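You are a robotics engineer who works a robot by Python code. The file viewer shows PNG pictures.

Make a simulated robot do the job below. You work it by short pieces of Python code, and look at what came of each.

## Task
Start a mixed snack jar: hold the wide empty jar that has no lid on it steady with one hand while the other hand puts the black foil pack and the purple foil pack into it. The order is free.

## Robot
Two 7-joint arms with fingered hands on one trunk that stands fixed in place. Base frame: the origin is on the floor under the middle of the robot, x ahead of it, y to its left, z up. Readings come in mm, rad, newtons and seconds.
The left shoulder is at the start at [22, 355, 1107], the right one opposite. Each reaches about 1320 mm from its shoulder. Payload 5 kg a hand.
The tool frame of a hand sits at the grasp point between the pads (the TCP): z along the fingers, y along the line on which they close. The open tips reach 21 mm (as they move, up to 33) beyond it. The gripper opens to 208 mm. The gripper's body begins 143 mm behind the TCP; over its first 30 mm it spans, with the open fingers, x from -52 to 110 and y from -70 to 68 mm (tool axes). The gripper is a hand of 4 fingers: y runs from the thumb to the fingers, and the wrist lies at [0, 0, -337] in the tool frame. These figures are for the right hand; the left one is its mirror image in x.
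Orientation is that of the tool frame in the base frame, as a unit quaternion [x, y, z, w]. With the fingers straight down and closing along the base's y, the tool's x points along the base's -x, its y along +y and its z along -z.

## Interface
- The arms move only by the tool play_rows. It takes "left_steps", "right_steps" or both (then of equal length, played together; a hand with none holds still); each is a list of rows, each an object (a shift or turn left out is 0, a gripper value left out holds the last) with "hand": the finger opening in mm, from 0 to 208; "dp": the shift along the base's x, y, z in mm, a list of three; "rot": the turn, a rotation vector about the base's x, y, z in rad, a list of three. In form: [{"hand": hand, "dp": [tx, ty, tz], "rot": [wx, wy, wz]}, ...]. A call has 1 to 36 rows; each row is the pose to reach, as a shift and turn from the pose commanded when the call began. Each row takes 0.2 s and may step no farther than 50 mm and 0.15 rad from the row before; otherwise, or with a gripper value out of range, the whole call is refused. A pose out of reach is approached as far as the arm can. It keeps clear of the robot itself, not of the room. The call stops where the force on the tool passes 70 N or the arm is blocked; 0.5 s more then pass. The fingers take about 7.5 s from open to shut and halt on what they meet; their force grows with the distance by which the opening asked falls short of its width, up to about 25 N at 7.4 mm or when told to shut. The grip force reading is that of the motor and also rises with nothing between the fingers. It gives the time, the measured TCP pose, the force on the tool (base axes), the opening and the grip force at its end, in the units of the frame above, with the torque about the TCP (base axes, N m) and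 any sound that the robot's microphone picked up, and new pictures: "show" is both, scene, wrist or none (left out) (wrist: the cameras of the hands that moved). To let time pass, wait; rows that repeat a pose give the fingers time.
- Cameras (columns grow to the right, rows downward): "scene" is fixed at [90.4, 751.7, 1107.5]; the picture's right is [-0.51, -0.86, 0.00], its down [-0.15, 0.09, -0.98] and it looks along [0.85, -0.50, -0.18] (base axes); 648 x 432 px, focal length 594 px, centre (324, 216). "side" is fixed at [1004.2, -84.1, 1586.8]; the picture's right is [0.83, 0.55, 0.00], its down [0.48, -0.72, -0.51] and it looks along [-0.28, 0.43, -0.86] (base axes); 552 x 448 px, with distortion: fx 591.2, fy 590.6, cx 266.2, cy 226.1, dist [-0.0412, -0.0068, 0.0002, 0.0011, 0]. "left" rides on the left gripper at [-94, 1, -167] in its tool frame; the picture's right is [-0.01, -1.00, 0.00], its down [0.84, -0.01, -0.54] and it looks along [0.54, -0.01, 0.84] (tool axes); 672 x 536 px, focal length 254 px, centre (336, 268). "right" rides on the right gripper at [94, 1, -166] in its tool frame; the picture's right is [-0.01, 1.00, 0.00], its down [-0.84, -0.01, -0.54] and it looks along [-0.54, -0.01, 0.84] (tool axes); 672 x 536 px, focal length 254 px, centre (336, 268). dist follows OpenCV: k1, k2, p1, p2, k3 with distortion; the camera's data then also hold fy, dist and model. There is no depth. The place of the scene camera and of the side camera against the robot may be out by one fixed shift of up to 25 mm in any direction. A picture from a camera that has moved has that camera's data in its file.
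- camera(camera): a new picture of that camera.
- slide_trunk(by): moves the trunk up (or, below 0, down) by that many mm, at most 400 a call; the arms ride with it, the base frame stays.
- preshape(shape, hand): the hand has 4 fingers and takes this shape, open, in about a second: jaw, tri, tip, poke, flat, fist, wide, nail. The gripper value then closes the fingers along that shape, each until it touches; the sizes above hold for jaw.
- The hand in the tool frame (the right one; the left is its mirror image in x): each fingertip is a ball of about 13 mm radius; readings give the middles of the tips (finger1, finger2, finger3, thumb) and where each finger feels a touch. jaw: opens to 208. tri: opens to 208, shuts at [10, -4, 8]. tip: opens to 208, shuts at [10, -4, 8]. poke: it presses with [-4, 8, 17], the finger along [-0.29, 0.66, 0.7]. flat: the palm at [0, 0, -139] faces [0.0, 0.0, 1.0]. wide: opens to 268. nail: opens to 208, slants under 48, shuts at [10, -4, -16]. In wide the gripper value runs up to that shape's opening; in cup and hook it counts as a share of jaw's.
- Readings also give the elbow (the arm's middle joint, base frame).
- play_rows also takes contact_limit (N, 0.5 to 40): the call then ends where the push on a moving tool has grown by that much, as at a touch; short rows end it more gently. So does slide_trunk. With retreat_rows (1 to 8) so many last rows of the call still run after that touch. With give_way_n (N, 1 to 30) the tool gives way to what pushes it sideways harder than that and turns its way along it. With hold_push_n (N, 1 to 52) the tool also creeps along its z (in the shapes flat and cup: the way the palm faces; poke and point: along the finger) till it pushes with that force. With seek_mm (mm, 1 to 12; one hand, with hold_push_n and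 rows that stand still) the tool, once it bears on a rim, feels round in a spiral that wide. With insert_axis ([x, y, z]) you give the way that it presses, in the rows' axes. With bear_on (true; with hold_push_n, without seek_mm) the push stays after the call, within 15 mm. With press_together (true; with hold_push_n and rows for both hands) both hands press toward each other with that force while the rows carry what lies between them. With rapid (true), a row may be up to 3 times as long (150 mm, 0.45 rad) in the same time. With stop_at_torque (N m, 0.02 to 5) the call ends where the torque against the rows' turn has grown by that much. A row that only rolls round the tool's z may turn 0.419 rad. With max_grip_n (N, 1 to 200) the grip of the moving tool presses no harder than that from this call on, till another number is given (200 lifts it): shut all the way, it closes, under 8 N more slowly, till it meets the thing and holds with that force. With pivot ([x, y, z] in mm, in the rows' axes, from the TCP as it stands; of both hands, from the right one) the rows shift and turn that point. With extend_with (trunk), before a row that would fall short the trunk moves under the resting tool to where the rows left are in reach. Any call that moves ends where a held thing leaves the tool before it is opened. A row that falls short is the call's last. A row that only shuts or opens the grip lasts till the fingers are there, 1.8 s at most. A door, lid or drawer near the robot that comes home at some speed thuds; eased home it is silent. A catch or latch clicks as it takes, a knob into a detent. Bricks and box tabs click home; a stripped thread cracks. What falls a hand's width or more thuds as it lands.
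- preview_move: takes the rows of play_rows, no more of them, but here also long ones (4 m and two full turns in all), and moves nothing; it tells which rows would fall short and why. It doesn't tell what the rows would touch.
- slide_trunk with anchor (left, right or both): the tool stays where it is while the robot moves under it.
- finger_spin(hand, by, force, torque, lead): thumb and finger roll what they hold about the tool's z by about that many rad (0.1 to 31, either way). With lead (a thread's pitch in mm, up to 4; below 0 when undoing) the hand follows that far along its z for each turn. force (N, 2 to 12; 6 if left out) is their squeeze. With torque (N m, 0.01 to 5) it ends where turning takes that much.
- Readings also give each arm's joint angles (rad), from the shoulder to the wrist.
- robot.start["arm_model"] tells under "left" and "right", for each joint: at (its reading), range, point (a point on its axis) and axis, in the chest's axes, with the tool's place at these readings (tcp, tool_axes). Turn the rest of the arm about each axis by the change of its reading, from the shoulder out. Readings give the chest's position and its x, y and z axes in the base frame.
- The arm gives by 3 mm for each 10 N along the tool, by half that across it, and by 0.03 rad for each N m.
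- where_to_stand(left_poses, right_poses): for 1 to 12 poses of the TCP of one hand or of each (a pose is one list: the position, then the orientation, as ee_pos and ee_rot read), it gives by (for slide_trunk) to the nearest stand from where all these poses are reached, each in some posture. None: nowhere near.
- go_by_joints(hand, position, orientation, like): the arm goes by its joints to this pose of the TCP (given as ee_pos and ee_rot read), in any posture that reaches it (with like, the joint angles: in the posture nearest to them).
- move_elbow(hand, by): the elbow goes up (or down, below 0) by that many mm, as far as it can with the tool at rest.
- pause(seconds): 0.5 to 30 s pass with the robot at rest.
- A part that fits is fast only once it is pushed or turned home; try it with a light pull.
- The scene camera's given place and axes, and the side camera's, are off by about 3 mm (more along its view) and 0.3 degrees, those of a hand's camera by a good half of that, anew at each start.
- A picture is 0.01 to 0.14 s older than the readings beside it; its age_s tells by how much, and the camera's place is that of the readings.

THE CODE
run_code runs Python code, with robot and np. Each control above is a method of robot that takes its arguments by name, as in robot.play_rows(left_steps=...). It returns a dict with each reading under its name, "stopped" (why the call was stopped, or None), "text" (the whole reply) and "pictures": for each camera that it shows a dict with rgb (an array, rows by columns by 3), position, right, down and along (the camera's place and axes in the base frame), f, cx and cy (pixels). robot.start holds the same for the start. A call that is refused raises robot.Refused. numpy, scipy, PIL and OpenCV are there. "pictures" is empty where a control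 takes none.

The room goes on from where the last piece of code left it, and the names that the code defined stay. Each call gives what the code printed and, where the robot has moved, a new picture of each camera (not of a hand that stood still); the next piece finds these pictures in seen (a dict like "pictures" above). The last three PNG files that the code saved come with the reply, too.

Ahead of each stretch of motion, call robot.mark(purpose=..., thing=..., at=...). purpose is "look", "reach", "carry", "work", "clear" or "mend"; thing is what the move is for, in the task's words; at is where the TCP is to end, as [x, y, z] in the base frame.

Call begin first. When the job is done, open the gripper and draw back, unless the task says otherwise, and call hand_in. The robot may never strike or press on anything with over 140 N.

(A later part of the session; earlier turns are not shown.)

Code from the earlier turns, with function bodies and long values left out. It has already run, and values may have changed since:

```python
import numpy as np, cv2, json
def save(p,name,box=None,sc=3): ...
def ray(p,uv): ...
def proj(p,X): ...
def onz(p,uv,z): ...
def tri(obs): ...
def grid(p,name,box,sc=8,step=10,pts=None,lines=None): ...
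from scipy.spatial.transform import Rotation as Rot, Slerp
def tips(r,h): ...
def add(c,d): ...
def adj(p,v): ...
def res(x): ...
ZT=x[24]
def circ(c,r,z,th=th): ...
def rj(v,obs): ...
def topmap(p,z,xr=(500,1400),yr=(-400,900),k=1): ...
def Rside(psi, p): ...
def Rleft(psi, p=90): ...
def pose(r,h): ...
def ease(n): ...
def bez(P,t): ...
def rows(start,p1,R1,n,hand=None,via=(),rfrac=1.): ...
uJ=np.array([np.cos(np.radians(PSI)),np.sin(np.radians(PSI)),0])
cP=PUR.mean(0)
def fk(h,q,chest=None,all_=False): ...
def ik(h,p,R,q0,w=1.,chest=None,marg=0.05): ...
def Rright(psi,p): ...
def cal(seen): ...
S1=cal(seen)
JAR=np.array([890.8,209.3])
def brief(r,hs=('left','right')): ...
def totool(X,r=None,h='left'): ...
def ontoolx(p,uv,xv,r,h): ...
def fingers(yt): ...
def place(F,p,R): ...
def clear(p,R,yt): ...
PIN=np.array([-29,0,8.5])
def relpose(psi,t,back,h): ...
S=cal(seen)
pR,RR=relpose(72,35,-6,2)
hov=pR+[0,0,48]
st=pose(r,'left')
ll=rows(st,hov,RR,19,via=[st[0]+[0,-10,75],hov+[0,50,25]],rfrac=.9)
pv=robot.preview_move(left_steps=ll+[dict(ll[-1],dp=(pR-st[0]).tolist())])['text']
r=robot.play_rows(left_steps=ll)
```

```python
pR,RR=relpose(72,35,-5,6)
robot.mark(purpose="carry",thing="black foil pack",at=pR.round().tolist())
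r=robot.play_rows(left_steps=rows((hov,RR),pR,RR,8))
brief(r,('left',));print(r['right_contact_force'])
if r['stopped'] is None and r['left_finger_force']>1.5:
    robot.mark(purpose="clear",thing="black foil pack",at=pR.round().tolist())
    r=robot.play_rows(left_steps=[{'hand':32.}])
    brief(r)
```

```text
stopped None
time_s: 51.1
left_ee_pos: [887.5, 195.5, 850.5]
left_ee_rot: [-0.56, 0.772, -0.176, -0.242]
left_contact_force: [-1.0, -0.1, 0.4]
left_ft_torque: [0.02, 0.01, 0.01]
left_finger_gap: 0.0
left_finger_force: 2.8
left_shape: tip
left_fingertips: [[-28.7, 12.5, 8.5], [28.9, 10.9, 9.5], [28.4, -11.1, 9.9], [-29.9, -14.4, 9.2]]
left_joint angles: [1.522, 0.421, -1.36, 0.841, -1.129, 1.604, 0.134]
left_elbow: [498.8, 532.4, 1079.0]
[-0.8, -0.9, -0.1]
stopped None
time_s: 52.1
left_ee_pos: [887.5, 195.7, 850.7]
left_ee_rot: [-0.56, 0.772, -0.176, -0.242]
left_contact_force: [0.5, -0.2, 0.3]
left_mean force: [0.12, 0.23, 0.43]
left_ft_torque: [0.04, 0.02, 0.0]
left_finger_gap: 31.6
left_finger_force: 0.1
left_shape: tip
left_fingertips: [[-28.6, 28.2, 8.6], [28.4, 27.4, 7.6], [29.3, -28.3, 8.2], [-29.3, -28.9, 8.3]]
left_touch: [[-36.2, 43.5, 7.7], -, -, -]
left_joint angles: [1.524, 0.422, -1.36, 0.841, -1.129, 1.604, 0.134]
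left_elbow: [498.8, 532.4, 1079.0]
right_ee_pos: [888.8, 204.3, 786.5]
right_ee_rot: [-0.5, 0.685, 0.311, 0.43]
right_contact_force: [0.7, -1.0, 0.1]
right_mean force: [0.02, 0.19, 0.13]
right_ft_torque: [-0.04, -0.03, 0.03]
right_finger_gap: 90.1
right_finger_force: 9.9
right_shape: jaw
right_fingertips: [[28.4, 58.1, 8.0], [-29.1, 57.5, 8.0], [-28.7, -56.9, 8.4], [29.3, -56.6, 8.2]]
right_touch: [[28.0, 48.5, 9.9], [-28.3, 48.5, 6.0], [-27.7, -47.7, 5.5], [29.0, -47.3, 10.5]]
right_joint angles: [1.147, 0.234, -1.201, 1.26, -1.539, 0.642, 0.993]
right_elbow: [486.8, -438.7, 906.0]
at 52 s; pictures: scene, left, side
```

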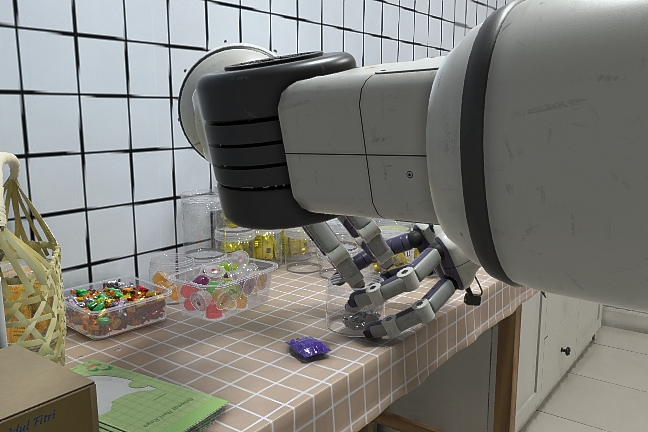

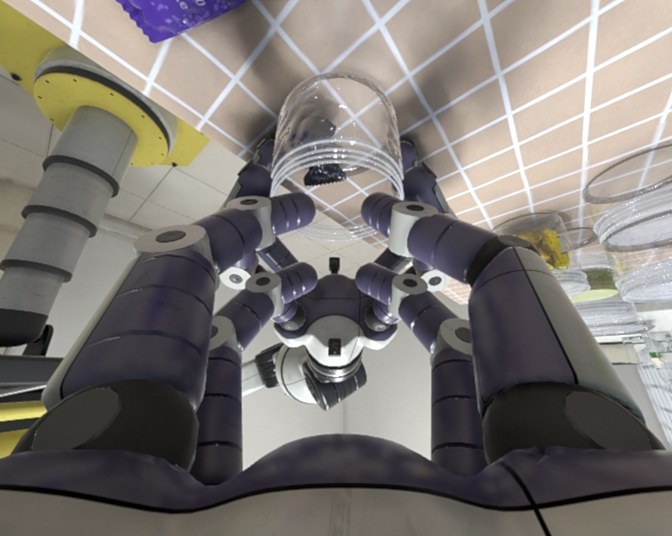

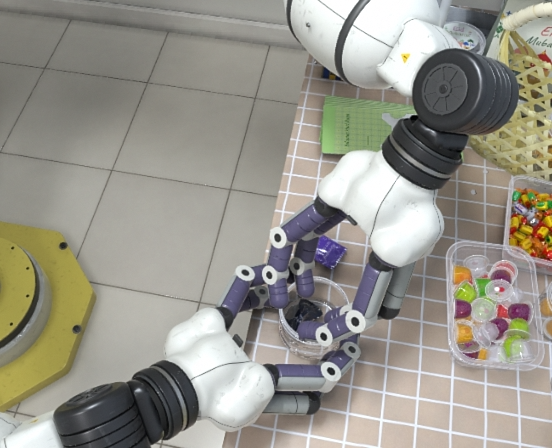

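```python
S=cal(seen)
rc=robot.camera(camera='right')['pictures']['right']
for uv,xv in[((476,207),44),((558,247),44),((452,288),-14),((512,342),-14)]:
    print(uv,ontoolx(rc,uv,xv,r,'right'))
P2=np.array([onz(S1['left'],uv,748.7) for uv in[(329,306.3),(364,283),(382.3,302.7),(347.3,323.7)]]);print(P2,P2.mean(0),cP)
cP2=(P2.mean(0)+cP)/2
def gpose(psi,t,off=(0,0)):
    R=Rleft(psi,90+t);return np.r_[cP2[:2]+off,ZT+18]-R.apply(PIN),R
def packgap(p,R,yt):
    o=[]
    for sy in(1,-1):
        q=(p+R.apply([-29,sy*yt,8.5]))[:2]-cP2[:2];o.append(round(float(np.linalg.norm(np.maximum(0,np.abs(q)-[32.5,22.3]))-13),1))
    return o
for psi in(0,-10,-20,-30,-40):
    for t in(0,8,16):
        for off in((0,0),(0,5)):
            yt=(22.3+15+off[1])/np.cos(np.radians(psi))
            p,R=gpose(psi,t,off);print(psi,t,off,round(yt),packgap(p,R,yt),[float(min(clear(p+[0,0,z],R,yt)[i] for z in(0,15,30,60))) for i in(0,1)])
```

```text
(476, 207) [ 44.     82.515 -22.596]
(558, 247) [ 44.     93.607 -72.822]
(452, 288) [-14.     81.176 -24.292]
(512, 342) [-14.     95.023 -72.882]
[[808.183 352.746 748.7  ]
 [872.329 353.741 748.7  ]
 [871.69  308.59  748.7  ]
 [806.845 308.266 748.7  ]] [839.762 330.836 748.7  ] [838.061 330.349 748.685]
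0 0 (0, 0) 37 [2.0, 2.0] [3.6, -11.4]
0 0 (0, 5) 42 [12.0, 2.0] [5.5, -9.4]
0 8 (0, 0) 37 [2.0, 2.0] [-3.0, -11.7]
0 8 (0, 5) 42 [12.0, 2.0] [-1.0, -9.7]
0 16 (0, 0) 37 [2.0, 2.0] [-9.2, -9.4]
0 16 (0, 5) 42 [12.0, 2.0] [-7.1, -7.6]
-10 0 (0, 0) 38 [2.0, 2.0] [13.4, -5.9]
-10 0 (0, 5) 43 [12.0, 2.0] [15.4, -3.8]
-10 8 (0, 0) 38 [2.0, 2.0] [4.9, -10.8]
-10 8 (0, 5) 43 [12.0, 2.0] [6.9, -8.7]
-10 16 (0, 0) 38 [2.0, 2.0] [-3.4, -14.5]
-10 16 (0, 5) 43 [12.0, 2.0] [-1.3, -12.3]
-20 0 (0, 0) 40 [2.0, 2.0] [24.8, 2.3]
-20 0 (0, 5) 45 [12.0, 2.0] [27.1, 4.8]
-20 8 (0, 0) 40 [2.0, 2.0] [15.3, -4.8]
-20 8 (0, 5) 45 [12.0, 2.0] [17.5, -2.3]
-20 16 (0, 0) 40 [2.0, 2.0] [5.4, -11.7]
-20 16 (0, 5) 45 [12.0, 2.0] [7.7, -9.4]
-30 0 (0, 0) 43 [2.0, 2.0] [37.1, 11.8]
-30 0 (0, 5) 49 [12.0, 2.0] [39.7, 14.8]
-30 8 (0, 0) 43 [2.0, 2.0] [27.3, 4.0]
-30 8 (0, 5) 49 [12.0, 2.0] [29.9, 6.9]
-30 16 (0, 0) 43 [2.0, 2.0] [16.8, -4.7]
-30 16 (0, 5) 49 [12.0, 2.0] [19.3, -1.9]
-40 0 (0, 0) 49 [2.0, 2.0] [50.0, 21.6]
-40 0 (0, 5) 55 [12.2, 2.3] [53.3, 24.9]
-40 8 (0, 0) 49 [2.0, 2.0] [40.8, 11.9]
-40 8 (0, 5) 55 [12.2, 2.3] [43.8, 15.3]
-40 16 (0, 0) 49 [2.0, 2.0] [30.4, 2.2]
-40 16 (0, 5) 55 [12.2, 2.3] [33.2, 5.2]
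at 52 s; pictures: none, as the robot has not moved
```

```python
def fingers(yt):
    yd=yt+24;zd=np.interp(yt,[25,58],[-20,-23.5])
    ym=69+(yt-25)*25/33;zm=np.interp(yt,[25,58],[-68,-73])
    a=np.array([yt,8.5]);b=np.array([yd,zd]);u=(a-b)/np.linalg.norm(a-b)
    nodes=[(*(a+3*u),13),(*a,15),(*(b+14*u),15),(*b,18),(ym,zm,19),(45,-140,19)]
    out=[]
    for n0,n1 in zip(nodes[:-1],nodes[1:]):
        for t in np.linspace(0,1,7):
            y,z,rad=np.array(n0)*(1-t)+np.array(n1)*t
            for sx in(-1,1):
                for sy in(-1,1): out.append([29*sx,y*sy,z,rad])
    return np.array(out)
RF=place(fingers(57.5),*pose(r,'right'))
print('now',clear(*pose(r,'left'),28.3))
for psi in(-30,-35,-40,-45,-55,-70,-90):
    for t in(0,4):
        for off in((0,0),(0,4),(-3,4)):
            p,R=gpose(psi,t,off)
            yt=next(y for y in range(30,80) if min(packgap(p,R,y))>=2)
            print(psi,t,off,yt,packgap(p,R,yt),[float(min(clear(p+[0,0,z],R,yt)[i] for z in(0,15,30,60))) for i in(0,1)])
for psi in(-60,-40,-18,0,72):
    for t in(15,20,25):
        p,R=relpose(psi,t,-3,12)
        q,e=ik('left',p+[0,0,45],R,np.array(r['left_joint angles']))
        print(psi,t,[tuple(map(float,clear(*relpose(psi,t,-3,h),28))) for h in(10,16,22)],q.round(2),round(e,1))
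```

```text
now (np.float64(0.7), np.float64(2.8))
-30 0 (0, 0) 44 [2.8, 2.8] [36.9, 3.8]
-30 0 (0, 4) 48 [10.3, 2.3] [38.9, 5.6]
-30 0 (-3, 4) 48 [10.3, 2.3] [41.5, 6.5]
-30 4 (0, 0) 44 [2.8, 2.8] [32.2, 0.1]
-30 4 (0, 4) 48 [10.3, 2.3] [34.2, 1.8]
-30 4 (-3, 4) 48 [10.3, 2.3] [36.8, 2.6]
-35 0 (0, 0) 46 [2.4, 2.4] [43.9, 8.4]
-35 0 (0, 4) 51 [10.5, 2.5] [46.2, 10.1]
-35 0 (-3, 4) 51 [10.5, 2.5] [48.8, 11.4]
-35 4 (0, 0) 46 [2.4, 2.4] [39.4, 4.1]
-35 4 (0, 4) 51 [10.5, 2.5] [41.8, 5.8]
-35 4 (-3, 4) 51 [10.5, 2.5] [44.4, 7.0]
-40 0 (0, 0) 49 [2.2, 2.2] [50.5, 13.9]
-40 0 (0, 4) 54 [10.2, 2.2] [53.3, 16.0]
-40 0 (-3, 4) 53 [9.3, 2.0] [55.7, 17.8]
-40 4 (0, 0) 49 [2.2, 2.2] [46.9, 9.2]
-40 4 (0, 4) 54 [10.2, 2.2] [49.6, 11.3]
-40 4 (-3, 4) 53 [9.3, 2.0] [52.1, 13.0]
-45 0 (0, 0) 52 [2.1, 2.1] [57.4, 20.4]
-45 0 (0, 4) 56 [9.4, 2.1] [60.4, 23.1]
-45 0 (-3, 4) 55 [7.9, 2.7] [62.5, 25.0]
-45 4 (0, 0) 52 [2.1, 2.1] [54.7, 15.5]
-45 4 (0, 4) 56 [9.4, 2.1] [57.5, 18.2]
-45 4 (-3, 4) 55 [7.9, 2.7] [59.9, 20.0]
-55 0 (0, 0) 55 [2.6, 2.6] [67.1, 35.4]
-55 0 (0, 4) 57 [7.2, 2.6] [70.2, 38.7]
-55 0 (-3, 4) 54 [2.4, 2.5] [71.8, 40.4]
-55 4 (0, 0) 55 [2.6, 2.6] [67.1, 30.4]
-55 4 (0, 4) 57 [7.2, 2.6] [70.2, 33.7]
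-55 4 (-3, 4) 54 [2.4, 2.5] [71.8, 35.4]
-70 0 (0, 0) 51 [2.4, 2.4] [73.8, 56.8]
-70 0 (0, 4) 51 [2.4, 2.4] [77.8, 60.4]
-70 0 (-3, 4) 54 [2.2, 8.2] [78.8, 62.1]
-70 4 (0, 0) 51 [2.4, 2.4] [73.8, 52.9]
-70 4 (0, 4) 51 [2.4, 2.4] [77.8, 56.3]
-70 4 (-3, 4) 54 [2.2, 8.2] [78.8, 58.5]
-90 0 (0, 0) 48 [2.5, 2.5] [54.9, 70.7]
-90 0 (0, 4) 48 [2.5, 2.5] [58.9, 74.2]
-90 0 (-3, 4) 51 [2.5, 8.5] [58.9, 74.2]
-90 4 (0, 0) 48 [2.5, 2.5] [51.9, 70.7]
-90 4 (0, 4) 48 [2.5, 2.5] [55.8, 74.2]
-90 4 (-3, 4) 51 [2.5, 8.5] [55.6, 74.2]
-60 15 [(5.0, 4.5), (9.0, 10.2), (13.3, 15.8)] [ 1.75  0.17 -1.67  0.81 -1.51  1.87 -2.  ] 0.0
-60 20 [(4.9, 9.1), (9.0, 14.7), (13.3, 19.3)] [ 1.75  0.08 -1.72  0.68 -1.52  1.93 -2.06] 0.0
-60 25 [(4.8, 11.3), (9.0, 15.3), (13.3, 19.3)] [ 1.76 -0.04 -1.88  0.5  -1.45  1.96 -2.16] 0.0
-40 15 [(5.0, -0.3), (9.0, 4.4), (13.3, 9.3)] [ 1.73  0.14 -1.64  0.72 -1.47  1.91 -1.7 ] 0.0
-40 20 [(4.9, 4.2), (9.0, 9.0), (13.3, 13.7)] [ 1.75  0.02 -1.8   0.49 -1.38  1.96 -1.82] 0.0
-40 25 [(4.8, 8.8), (9.0, 13.4), (13.3, 18.1)] [ 1.78 -0.17 -2.52  0.23 -0.76  1.96 -2.01] 7.9
-18 15 [(5.0, 3.3), (9.0, 6.2), (13.3, 9.8)] [ 1.71  0.14 -1.6   0.66 -1.42  1.93 -1.35] 0.0
-18 20 [(4.9, 6.9), (9.0, 10.3), (13.3, 13.9)] [ 1.76 -0.04 -2.01  0.32 -1.09  1.96 -1.55] 0.1
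-18 25 [(4.8, 11.1), (9.0, 14.6), (13.3, 18.3)] [ 1.79 -0.11 -2.52  0.26 -0.62  1.96 -1.63] 18.3
0 15 [(5.0, 2.7), (9.0, 8.3), (13.3, 13.8)] [ 1.7   0.16 -1.56  0.66 -1.38  1.91 -1.04] 0.0
0 20 [(4.9, 7.7), (9.0, 13.3), (13.3, 18.6)] [ 1.74 -0.   -1.9   0.33 -1.1   1.96 -1.24] 0.1
0 25 [(4.8, 11.5), (9.0, 14.4), (13.3, 17.5)] [ 1.78 -0.08 -2.52  0.24 -0.5   1.96 -1.33] 17.7
72 15 [(5.0, 7.7), (9.0, 11.0), (13.3, 14.3)] [ 1.67  0.37 -1.48  0.98 -1.32  1.64  0.32] 0.0
72 20 [(4.9, 7.5), (9.0, 11.6), (13.3, 15.8)] [ 1.65  0.39 -1.45  0.95 -1.26  1.64  0.29] 0.0
72 25 [(4.8, 7.3), (9.0, 11.5), (13.3, 15.8)] [ 1.62  0.4  -1.42  0.92 -1.21  1.64  0.25] 0.0
at 52 s; pictures: none, as the robot has not moved
```

```python
gP,RP=gpose(-40,2,(-1,2))
preP=gP+[0,4,50]
st=(pR,RR);n=28
rv=(RP*RR.inv()).as_rotvec();print(np.linalg.norm(rv))
ll=[];ts=np.arange(1,n+1)/n
sm=lambda u:(lambda v:v*v*(3-2*v))(np.clip(u,0,1))
for i,t in enumerate(ts):
    u=.5*sm(t)+.5*t
    p=bez([pR,pR+[0,0,125],pR+[-10,50,95],preP+[0,15,110],preP],u)
    hand=32 if i<5 else 82
    ll.append({'dp':(p-pR).tolist(),'rot':(rv*sm((t-.12)/.83)).tolist(),'hand':float(hand)})
cl=[tuple(map(float,clear(pR+d['dp'],Rot.from_rotvec(d['rot'])*RR,min(54,28.3+max(0,i-4)*5)))) for i,d in enumerate(ll)]
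print(cl)
pv=robot.preview_move(left_steps=ll+[dict(ll[-1],dp=(gP-pR).tolist())])['text'];print(pv)
assert 'every row is in reach' in pv and min(min(c) for c in cl[2:])>9
robot.mark(purpose="reach",thing="purple foil pack",at=gP.round().tolist())
r=robot.play_rows(left_steps=ll)
brief(r)
```

```text
2.0098176203901374
[(8.0, 10.3), (15.9, 18.1), (24.9, 26.7), (34.4, 35.1), (43.6, 43.5), (51.2, 49.5), (58.5, 55.7), (64.8, 61.9), (70.4, 68.2), (76.1, 73.0), (80.9, 78.9), (85.5, 84.7), (90.1, 88.3), (90.6, 85.4), (87.6, 82.2), (82.2, 76.1), (75.9, 71.5), (69.3, 68.9), (63.4, 61.1), (58.8, 53.9), (55.9, 48.1), (54.7, 43.9), (54.9, 41.1), (55.8, 39.4), (57.0, 35.7), (57.8, 31.6), (57.6, 27.6), (56.1, 24.2)]
every row is in reach
left fingertips at the last pose, as now bent (base frame): [[856.0, 354.0, 756.0], [812.0, 391.0, 758.0], [775.0, 348.0, 758.0], [820.0, 310.0, 756.0]]
stopped None
time_s: 58.1
left_ee_pos: [816.6, 354.9, 815.0]
left_ee_rot: [0.341, 0.94, 0.004, -0.018]
left_contact_force: [-0.3, -0.2, -1.3]
left_ft_torque: [-0.06, 0.05, 0.01]
left_finger_gap: 81.4
left_finger_force: 0.1
left_shape: tip
left_fingertips: [[-29.3, 54.1, 9.2], [29.1, 53.7, 8.4], [29.7, -53.8, 8.8], [-29.3, -53.7, 8.2]]
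left_joint angles: [1.602, 0.644, -1.501, 1.37, -1.564, 1.693, -1.541]
left_elbow: [449.7, 632.5, 1110.7]
right_ee_pos: [889.0, 204.3, 786.5]
right_ee_rot: [-0.499, 0.686, 0.31, 0.43]
right_contact_force: [-0.3, 0.7, 0.7]
right_ft_torque: [-0.02, 0.01, -0.01]
right_finger_gap: 90.1
right_finger_force: 10.2
right_shape: jaw
right_fingertips: [[28.4, 58.1, 8.0], [-29.1, 57.5, 8.0], [-28.7, -56.9, 8.4], [29.3, -56.6, 8.2]]
right_touch: [[28.4, 47.6, 11.0], [-27.6, 47.2, 5.8], [-27.6, -46.9, 6.1], [29.0, -47.1, 10.4]]
right_joint angles: [1.15, 0.234, -1.201, 1.262, -1.541, 0.644, 0.998]
right_elbow: [482.4, -440.3, 900.7]
at 58 s; pictures: scene, left, side
```

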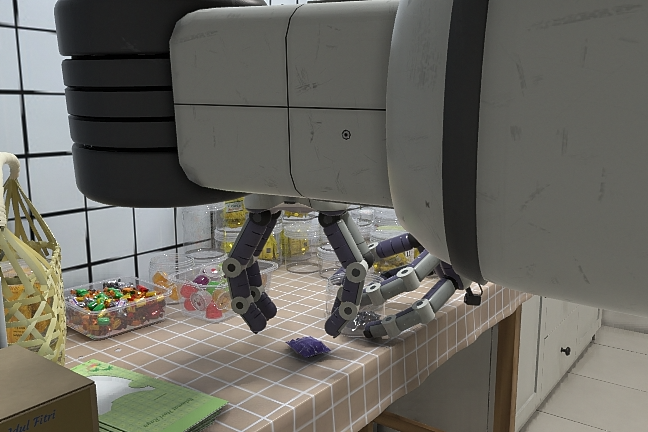

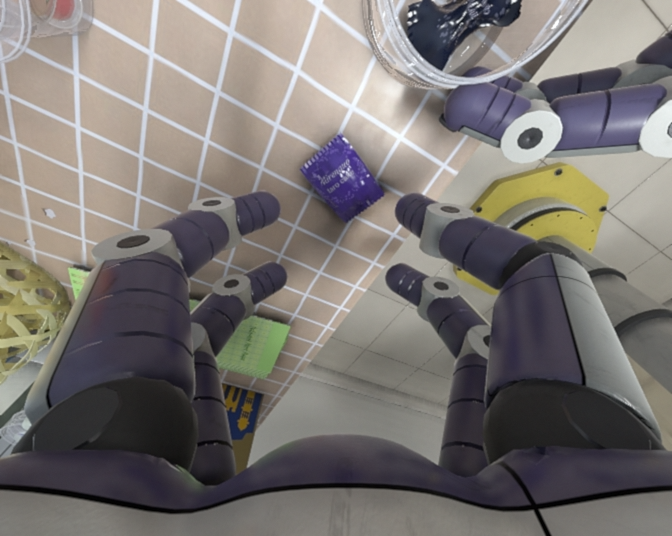

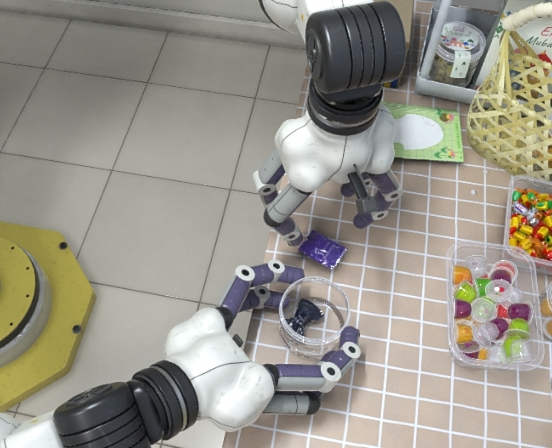

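```python
S=cal(seen)
P3=np.array([onz(S['left'],uv,748.7) for uv in[(299,168),(340,133),(385,193),(346,223)]]);print(P3,P3.mean(0),cP2)
assert np.linalg.norm(P3.mean(0)-cP2)<3
gP,RP=gpose(-40,2,(0,1));gP[2]+=.7
print(clear(gP,RP,54))
robot.mark(purpose="reach",thing="purple foil pack",at=gP.round().tolist())
r=robot.play_rows(left_steps=rows((preP,RP),gP,RP,8))
brief(r,('left',))
assert r['stopped'] is None and np.linalg.norm(r['left_contact_force'])<4
r=robot.play_rows(left_steps=[{'hand':0.}]*4,max_grip_n=5,hold_push_n=2.5)
brief(r,('left',));print(tips(r,'left'))
```

```text
[[873.522 349.695 748.7  ]
 [872.261 305.758 748.7  ]
 [808.693 304.204 748.7  ]
 [807.687 349.701 748.7  ]] [840.541 327.339 748.7  ] [838.912 330.592 748.692]
Traceback (most recent call last):
  File "code35", line 4, in <module>
    assert np.linalg.norm(P3.mean(0)-cP2)<3
           ^^^^^^^^^^^^^^^^^^^^^^^^^^^^^^^^
AssertionError
at 58 s; pictures: none, as the robot has not moved
```

```python
cP2=np.array([839.4,329.2,748.7])
gP,RP=gpose(-40,2,(0,1));gP[2]+=.7
print(clear(gP,RP,54))
robot.mark(purpose="reach",thing="purple foil pack",at=gP.round().tolist())
r=robot.play_rows(left_steps=rows((preP,RP),gP,RP,8))
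brief(r,('left',))
if r['stopped'] is None and np.linalg.norm(r['left_contact_force'])<5:
    r=robot.play_rows(left_steps=[{'hand':0.}]*4,max_grip_n=5,hold_push_n=2.5)
    brief(r,('left',));print(tips(r,'left'))
```

```text
(np.float64(49.3), np.float64(9.8))
stopped None
time_s: 60.0
left_ee_pos: [817.0, 349.4, 766.8]
left_ee_rot: [0.341, 0.94, 0.004, -0.018]
left_contact_force: [-0.4, -0.5, -0.5]
left_ft_torque: [0.02, -0.02, 0.0]
left_finger_gap: 81.4
left_finger_force: 0.1
left_shape: tip
left_fingertips: [[-29.3, 54.1, 9.2], [29.1, 53.7, 8.4], [29.7, -53.8, 8.8], [-29.3, -53.7, 8.2]]
left_joint angles: [1.559, 0.637, -1.531, 1.37, -1.587, 1.632, -1.534]
left_elbow: [453.0, 630.2, 1092.0]
stopped None
time_s: 64.2
left_ee_pos: [817.8, 349.6, 765.1]
left_ee_rot: [0.341, 0.94, 0.004, -0.016]
left_contact_force: [-0.3, 0.6, 2.2]
left_mean force: [0.4, -0.19, 2.17]
left_ft_torque: [-0.01, 0.0, 0.0]
left_finger_gap: 0.0
left_finger_force: 5.0
left_shape: tip
left_fingertips: [[-28.5, 15.8, 8.7], [29.2, 11.1, 9.0], [28.8, -8.9, 9.1], [-30.0, -13.3, 8.7]]
left_touch: [[-38.3, 13.8, 23.9], -, -, -]
left_joint angles: [1.557, 0.639, -1.531, 1.372, -1.588, 1.628, -1.534]
left_elbow: [453.3, 627.6, 1094.4]
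[[849.55  343.622 755.416]
 [802.275 376.997 757.025]
 [789.757 361.394 756.98 ]
 [832.044 320.328 755.466]]
at 64 s; pictures: scene, left, side
```

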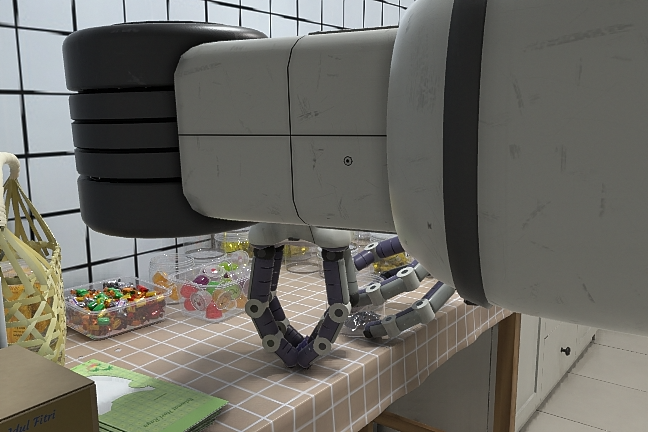

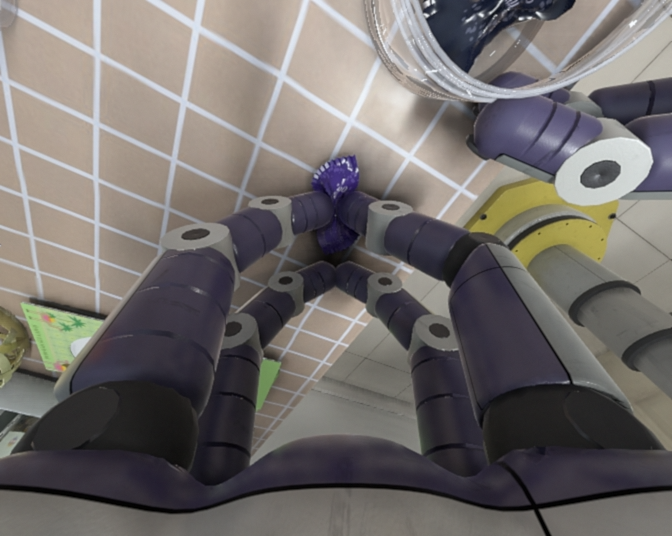

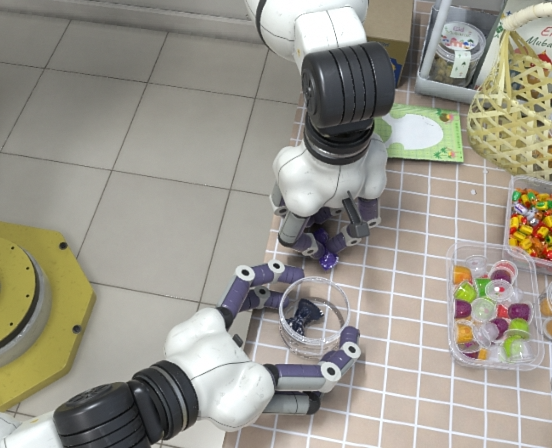

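```python
pR,RR=relpose(-62,18,-2.5,10)
print(clear(pR,RR,28.3))
robot.mark(purpose="carry",thing="purple foil pack",at=pR.round().tolist())
r=robot.play_rows(left_steps=[{'dp':[0,0,z]} for z in(4,11,19,29,41,53,62,68)])
brief(r,('left',))
```

```text
(np.float64(4.8), np.float64(7.8))
stopped None
time_s: 66.4
left_ee_pos: [818.2, 347.9, 831.7]
left_ee_rot: [0.341, 0.94, 0.004, -0.018]
left_contact_force: [-0.2, 0.5, -0.2]
left_ft_torque: [0.02, -0.02, -0.03]
left_finger_gap: 0.0
left_finger_force: 5.1
left_shape: tip
left_fingertips: [[-28.5, 15.8, 8.7], [29.2, 11.1, 9.0], [28.8, -8.9, 9.1], [-29.9, -13.1, 7.6]]
left_joint angles: [1.62, 0.634, -1.499, 1.361, -1.552, 1.705, -1.538]
left_elbow: [455.0, 626.2, 1119.8]
at 66 s; pictures: scene, left, side
```

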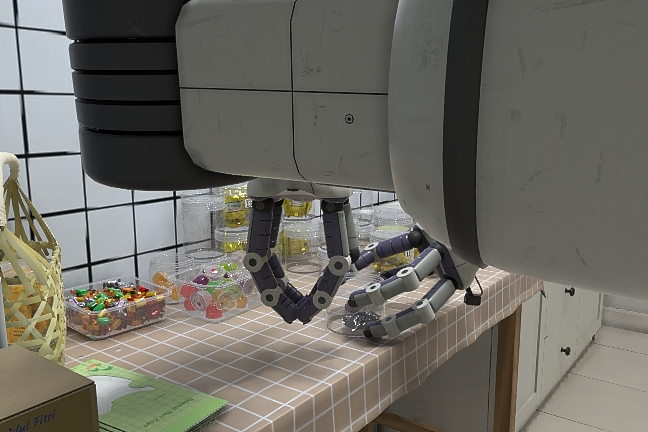

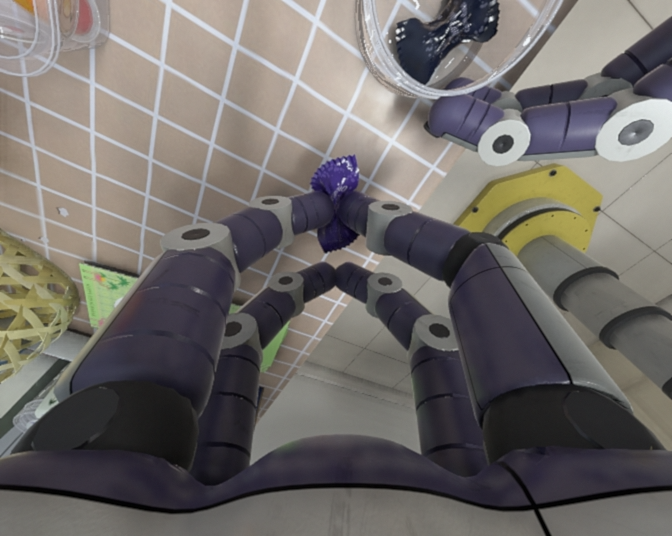

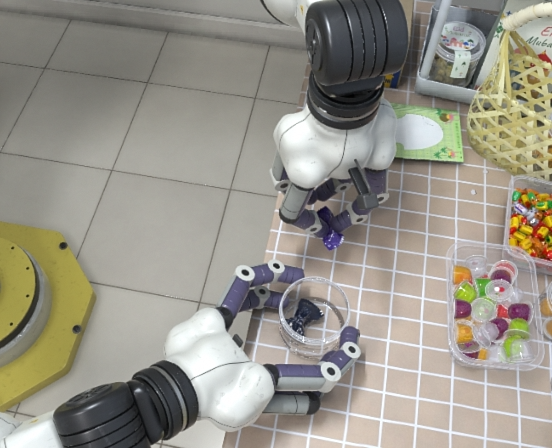

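```python
hov=pR+[0,0,36]
st=pose(r,'left')
ll=rows(st,hov,RR,15,via=[st[0]+[3,-5,62],hov+[-15,35,22]])
print(pR,min(min(clear(st[0]+d['dp'],Rot.from_rotvec(d['rot'])*st[1],15)) for d in ll),'camera',pR+RR.apply([-120,0,-185]))
for d in ll[3::2]:
    R=Rot.from_rotvec(d['rot'])*st[1];q=st[0]+d['dp']+R.apply([-64,0,26]);print(q.round(),np.linalg.norm(q[:2]-JAR).round())
pv=robot.preview_move(left_steps=ll+[dict(ll[-1],dp=(pR-st[0]).tolist())])['text'];print(pv)
assert 'every row is in reach' in pv
robot.mark(purpose="carry",thing="purple foil pack",at=pR.round().tolist())
r=robot.play_rows(left_steps=ll)
brief(r)
```

```text
[880.258 229.126 847.545] 40.4 camera [960.677  77.881 986.409]
[868. 297. 828.] 90.0
[874. 276. 845.] 69.0
[885. 247. 854.] 38.0
[895. 217. 853.] 9.0
[902. 195. 846.] 18.0
[905. 184. 840.] 29.0
every row is in reach
left fingertips at the last pose, as now bent (base frame): [[905.0, 215.0, 830.0], [876.0, 262.0, 848.0], [858.0, 253.0, 848.0], [881.0, 201.0, 831.0]]
stopped None
time_s: 70.3
left_ee_pos: [880.5, 230.0, 885.0]
left_ee_rot: [0.51, 0.846, 0.08, -0.134]
left_contact_force: [0.3, 0.4, 0.0]
left_ft_torque: [-0.04, -0.01, 0.0]
left_finger_gap: 0.0
left_finger_force: 4.8
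left_shape: tip
left_fingertips: [[-28.5, 15.8, 8.7], [29.2, 11.1, 9.0], [28.8, -8.9, 9.1], [-29.9, -13.1, 7.6]]
left_joint angles: [1.752, 0.124, -1.738, 0.754, -1.492, 1.878, -2.063]
left_elbow: [527.1, 384.1, 1182.1]
right_ee_pos: [888.8, 204.3, 786.7]
right_ee_rot: [-0.499, 0.686, 0.31, 0.43]
right_contact_force: [0.0, -0.5, -0.2]
right_ft_torque: [-0.03, -0.01, 0.0]
right_finger_gap: 90.1
right_finger_force: 10.5
right_shape: jaw
right_fingertips: [[28.4, 58.1, 8.0], [-29.1, 57.5, 8.0], [-28.7, -56.9, 8.4], [29.3, -56.6, 8.2]]
right_touch: [[28.2, 47.9, 9.7], [-28.5, 47.8, 6.2], [-27.6, -46.7, 6.1], [29.2, -47.3, 9.9]]
right_joint angles: [1.143, 0.232, -1.196, 1.258, -1.543, 0.646, 0.993]
right_elbow: [485.2, -438.7, 900.3]
at 70 s; pictures: scene, left, side
```

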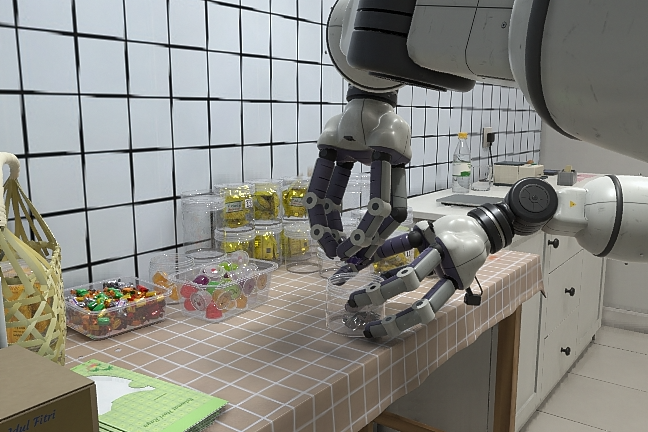

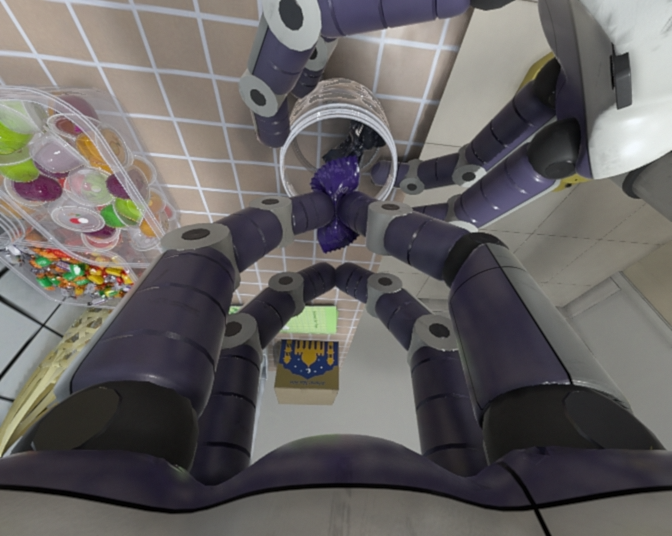

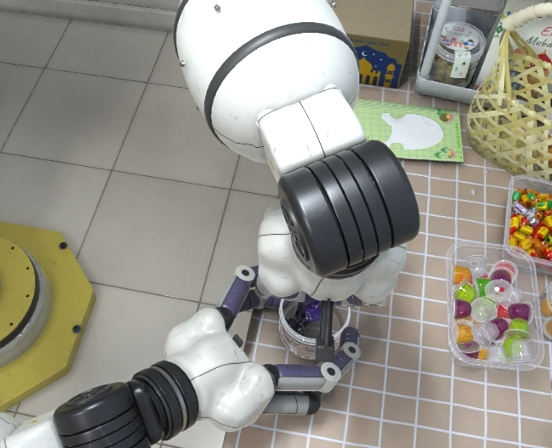

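```python
robot.mark(purpose="carry",thing="purple foil pack",at=pR.round().tolist())
st=pose(r,'left')
r=robot.play_rows(left_steps=rows(st,pR+[.5,-.5,0],st[1],7))
brief(r,('left',));print(r['right_contact_force'])
if r['stopped'] is None and r['left_finger_force']>1.5 and np.linalg.norm(pose(r,'left')[0]-pR)<4:
    robot.mark(purpose="clear",thing="purple foil pack",at=pR.round().tolist())
    r=robot.play_rows(left_steps=[{'hand':34.}])
    brief(r)
```

```text
stopped None
time_s: 72.2
left_ee_pos: [881.3, 228.1, 846.8]
left_ee_rot: [0.51, 0.846, 0.08, -0.134]
left_contact_force: [0.0, -1.1, 0.3]
left_ft_torque: [0.0, -0.08, 0.01]
left_finger_gap: 0.0
left_finger_force: 4.7
left_shape: tip
left_fingertips: [[-28.5, 15.8, 8.7], [29.2, 11.1, 9.0], [28.8, -8.9, 9.1], [-29.9, -13.1, 7.6]]
left_joint angles: [1.716, 0.129, -1.745, 0.773, -1.504, 1.841, -2.046]
left_elbow: [529.1, 384.8, 1163.8]
[0.2, -0.2, -0.7]
stopped None
time_s: 73.1
left_ee_pos: [881.4, 228.1, 847.0]
left_ee_rot: [0.51, 0.846, 0.08, -0.134]
left_contact_force: [-0.8, -0.4, 0.4]
left_mean force: [0.22, -0.24, 0.05]
left_ft_torque: [0.01, -0.01, 0.0]
left_finger_gap: 34.7
left_finger_force: 0.0
left_shape: tip
left_fingertips: [[-28.7, 30.1, 7.8], [28.9, 28.6, 7.4], [29.4, -29.9, 7.8], [-30.0, -30.7, 7.7]]
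left_joint angles: [1.716, 0.129, -1.745, 0.773, -1.504, 1.841, -2.046]
left_elbow: [529.1, 384.8, 1163.8]
right_ee_pos: [888.9, 204.2, 786.6]
right_ee_rot: [-0.499, 0.685, 0.31, 0.43]
right_contact_force: [-0.3, 0.4, -0.2]
right_mean force: [-0.15, -0.09, 0.25]
right_ft_torque: [-0.03, 0.04, -0.01]
right_finger_gap: 90.1
right_finger_force: 9.7
right_shape: jaw
right_fingertips: [[28.4, 58.1, 8.0], [-29.1, 57.5, 8.0], [-28.7, -56.9, 8.4], [29.3, -56.6, 8.2]]
right_touch: [[29.0, 47.7, 10.4], [-28.7, 47.9, 5.6], [-28.0, -47.2, 6.0], [28.3, -46.9, 9.8]]
right_joint angles: [1.143, 0.232, -1.196, 1.26, -1.543, 0.646, 0.993]
right_elbow: [485.2, -438.7, 900.3]
at 73 s; pictures: scene, left, side
```

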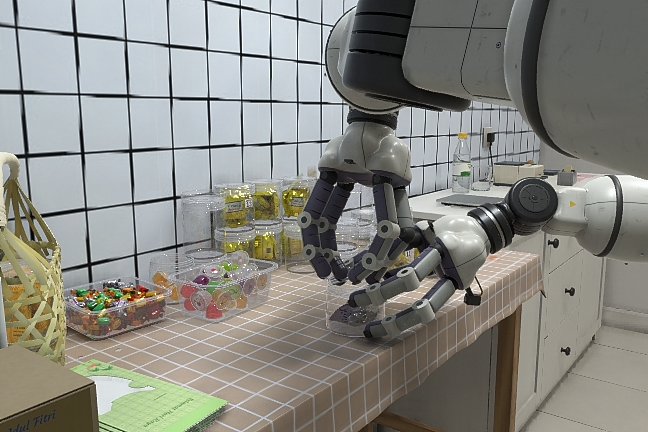

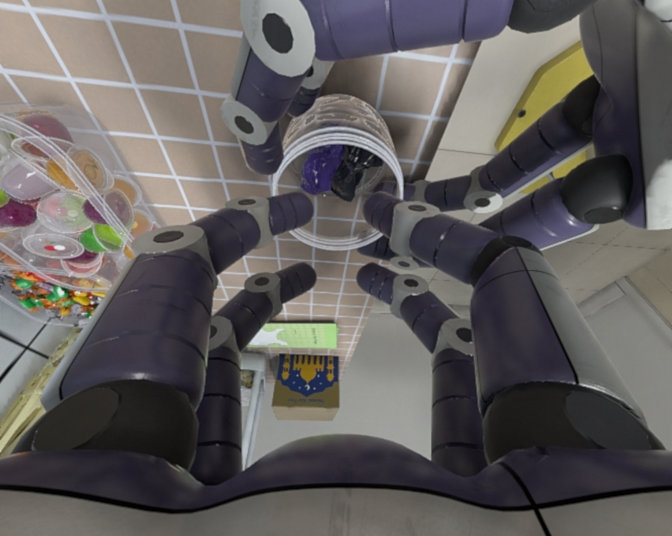

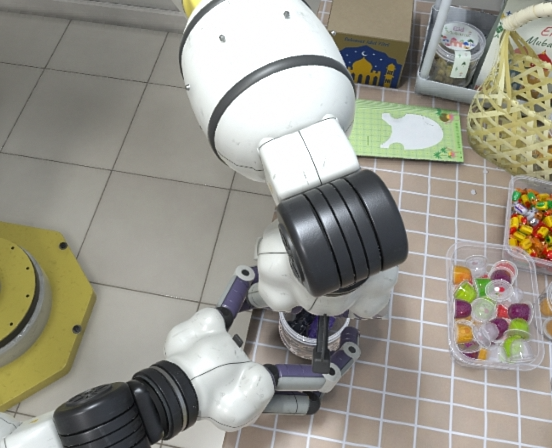

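```python
st=pose(r,'left');endL=np.array([790,420,950.])
ll=rows(st,endL,Rleft(-50,90),17,via=[st[0]+[0,0,80],st[0]+[-30,60,100]])
for i,d in enumerate(ll): d['hand']=34. if i<4 else 100.
cl=[min(clear(st[0]+d['dp'],Rot.from_rotvec(d['rot'])*st[1],min(63,30+max(0,i-3)*5))) for i,d in enumerate(ll)];print(np.array(cl))
pv=robot.preview_move(left_steps=ll)['text'];assert 'every row is in reach' in pv,pv
robot.mark(purpose="clear",thing="purple foil pack",at=endL.tolist())
r=robot.play_rows(left_steps=ll);brief(r,('left',))
assert r['stopped'] is None
st=pose(r,'right');endR=st[0]-190*uJ+[-20,0,100]
rr=[{'hand':130.}]+rows(st,endR,st[1],15,hand=150,via=[st[0]-80*uJ+[0,0,14]])
pv=robot.preview_move(right_steps=rr)['text'];assert 'every row is in reach' in pv,pv
robot.mark(purpose="clear",thing="wide empty jar without a lid",at=endR.round().tolist())
r=robot.play_rows(right_steps=rr);brief(r,('right',))
```

```text
[  4.3   9.   17.4  28.4  33.8  40.8  48.8  53.7  60.4  69.6  82.1  97.3
 113.  128.3 141.5 150.6 153.9]
stopped None
time_s: 77.2
left_ee_pos: [789.3, 421.2, 947.5]
left_ee_rot: [0.422, 0.906, -0.001, 0.003]
left_contact_force: [-0.6, -0.2, 0.0]
left_ft_torque: [-0.01, 0.0, 0.02]
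left_finger_gap: 99.4
left_finger_force: 0.1
left_shape: tip
left_fingertips: [[-29.1, 62.5, 7.6], [29.3, 63.4, 8.0], [29.2, -62.7, 8.5], [-29.2, -61.5, 8.5]]
left_joint angles: [1.829, 0.764, -1.593, 1.422, -1.41, 1.74, -1.772]
left_elbow: [402.7, 679.6, 1198.5]
stopped None
time_s: 81.8
right_ee_pos: [809.8, 22.4, 884.6]
right_ee_rot: [-0.498, 0.686, 0.31, 0.43]
right_contact_force: [-0.5, -0.3, -1.1]
right_ft_torque: [0.01, -0.01, 0.01]
right_finger_gap: 147.4
right_finger_force: 0.0
right_shape: jaw
right_fingertips: [[29.4, 88.2, 8.2], [-29.0, 87.7, 7.8], [-29.0, -86.7, 9.1], [28.7, -88.0, 8.1]]
right_joint angles: [1.155, 0.621, -1.119, 1.702, -1.501, 0.735, 1.141]
right_elbow: [425.7, -624.7, 935.8]
at 82 s; pictures: scene, right, left, side
```

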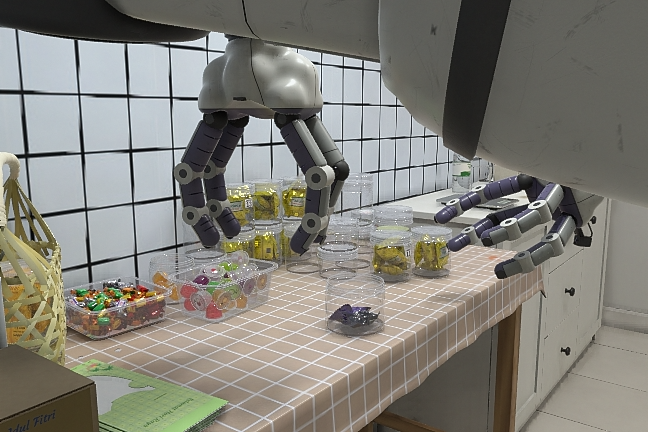

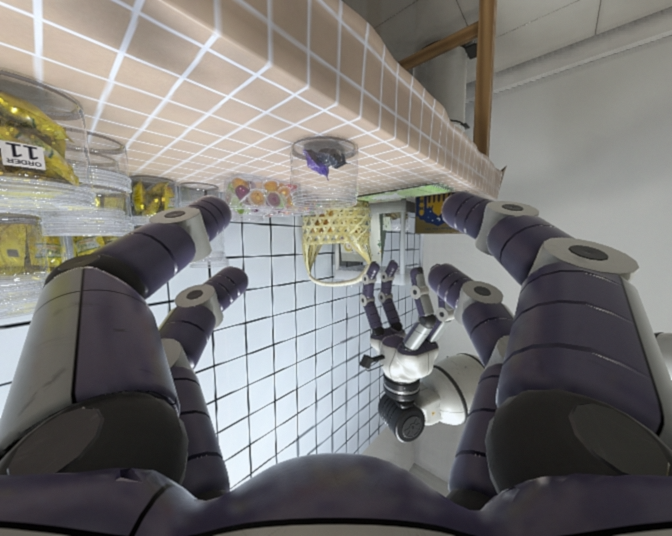

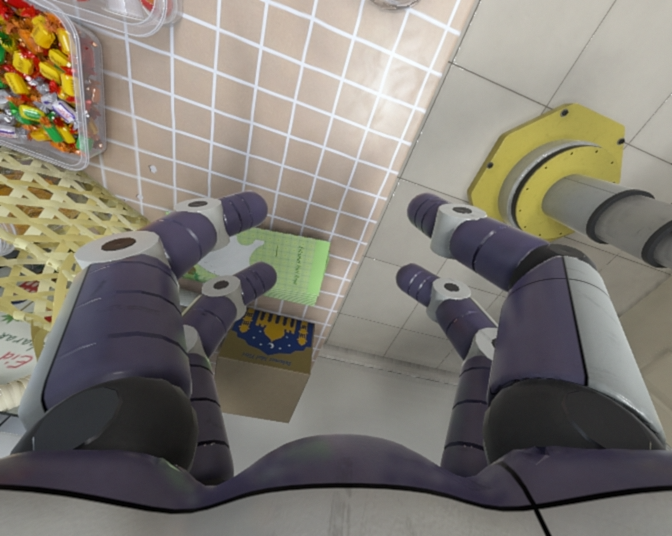

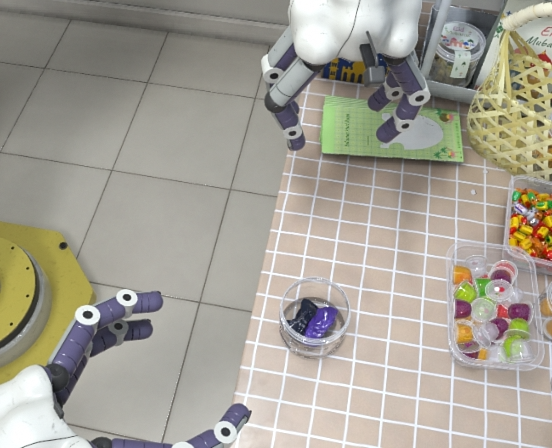

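Request:
hand_in()

```text
Handed in.
```

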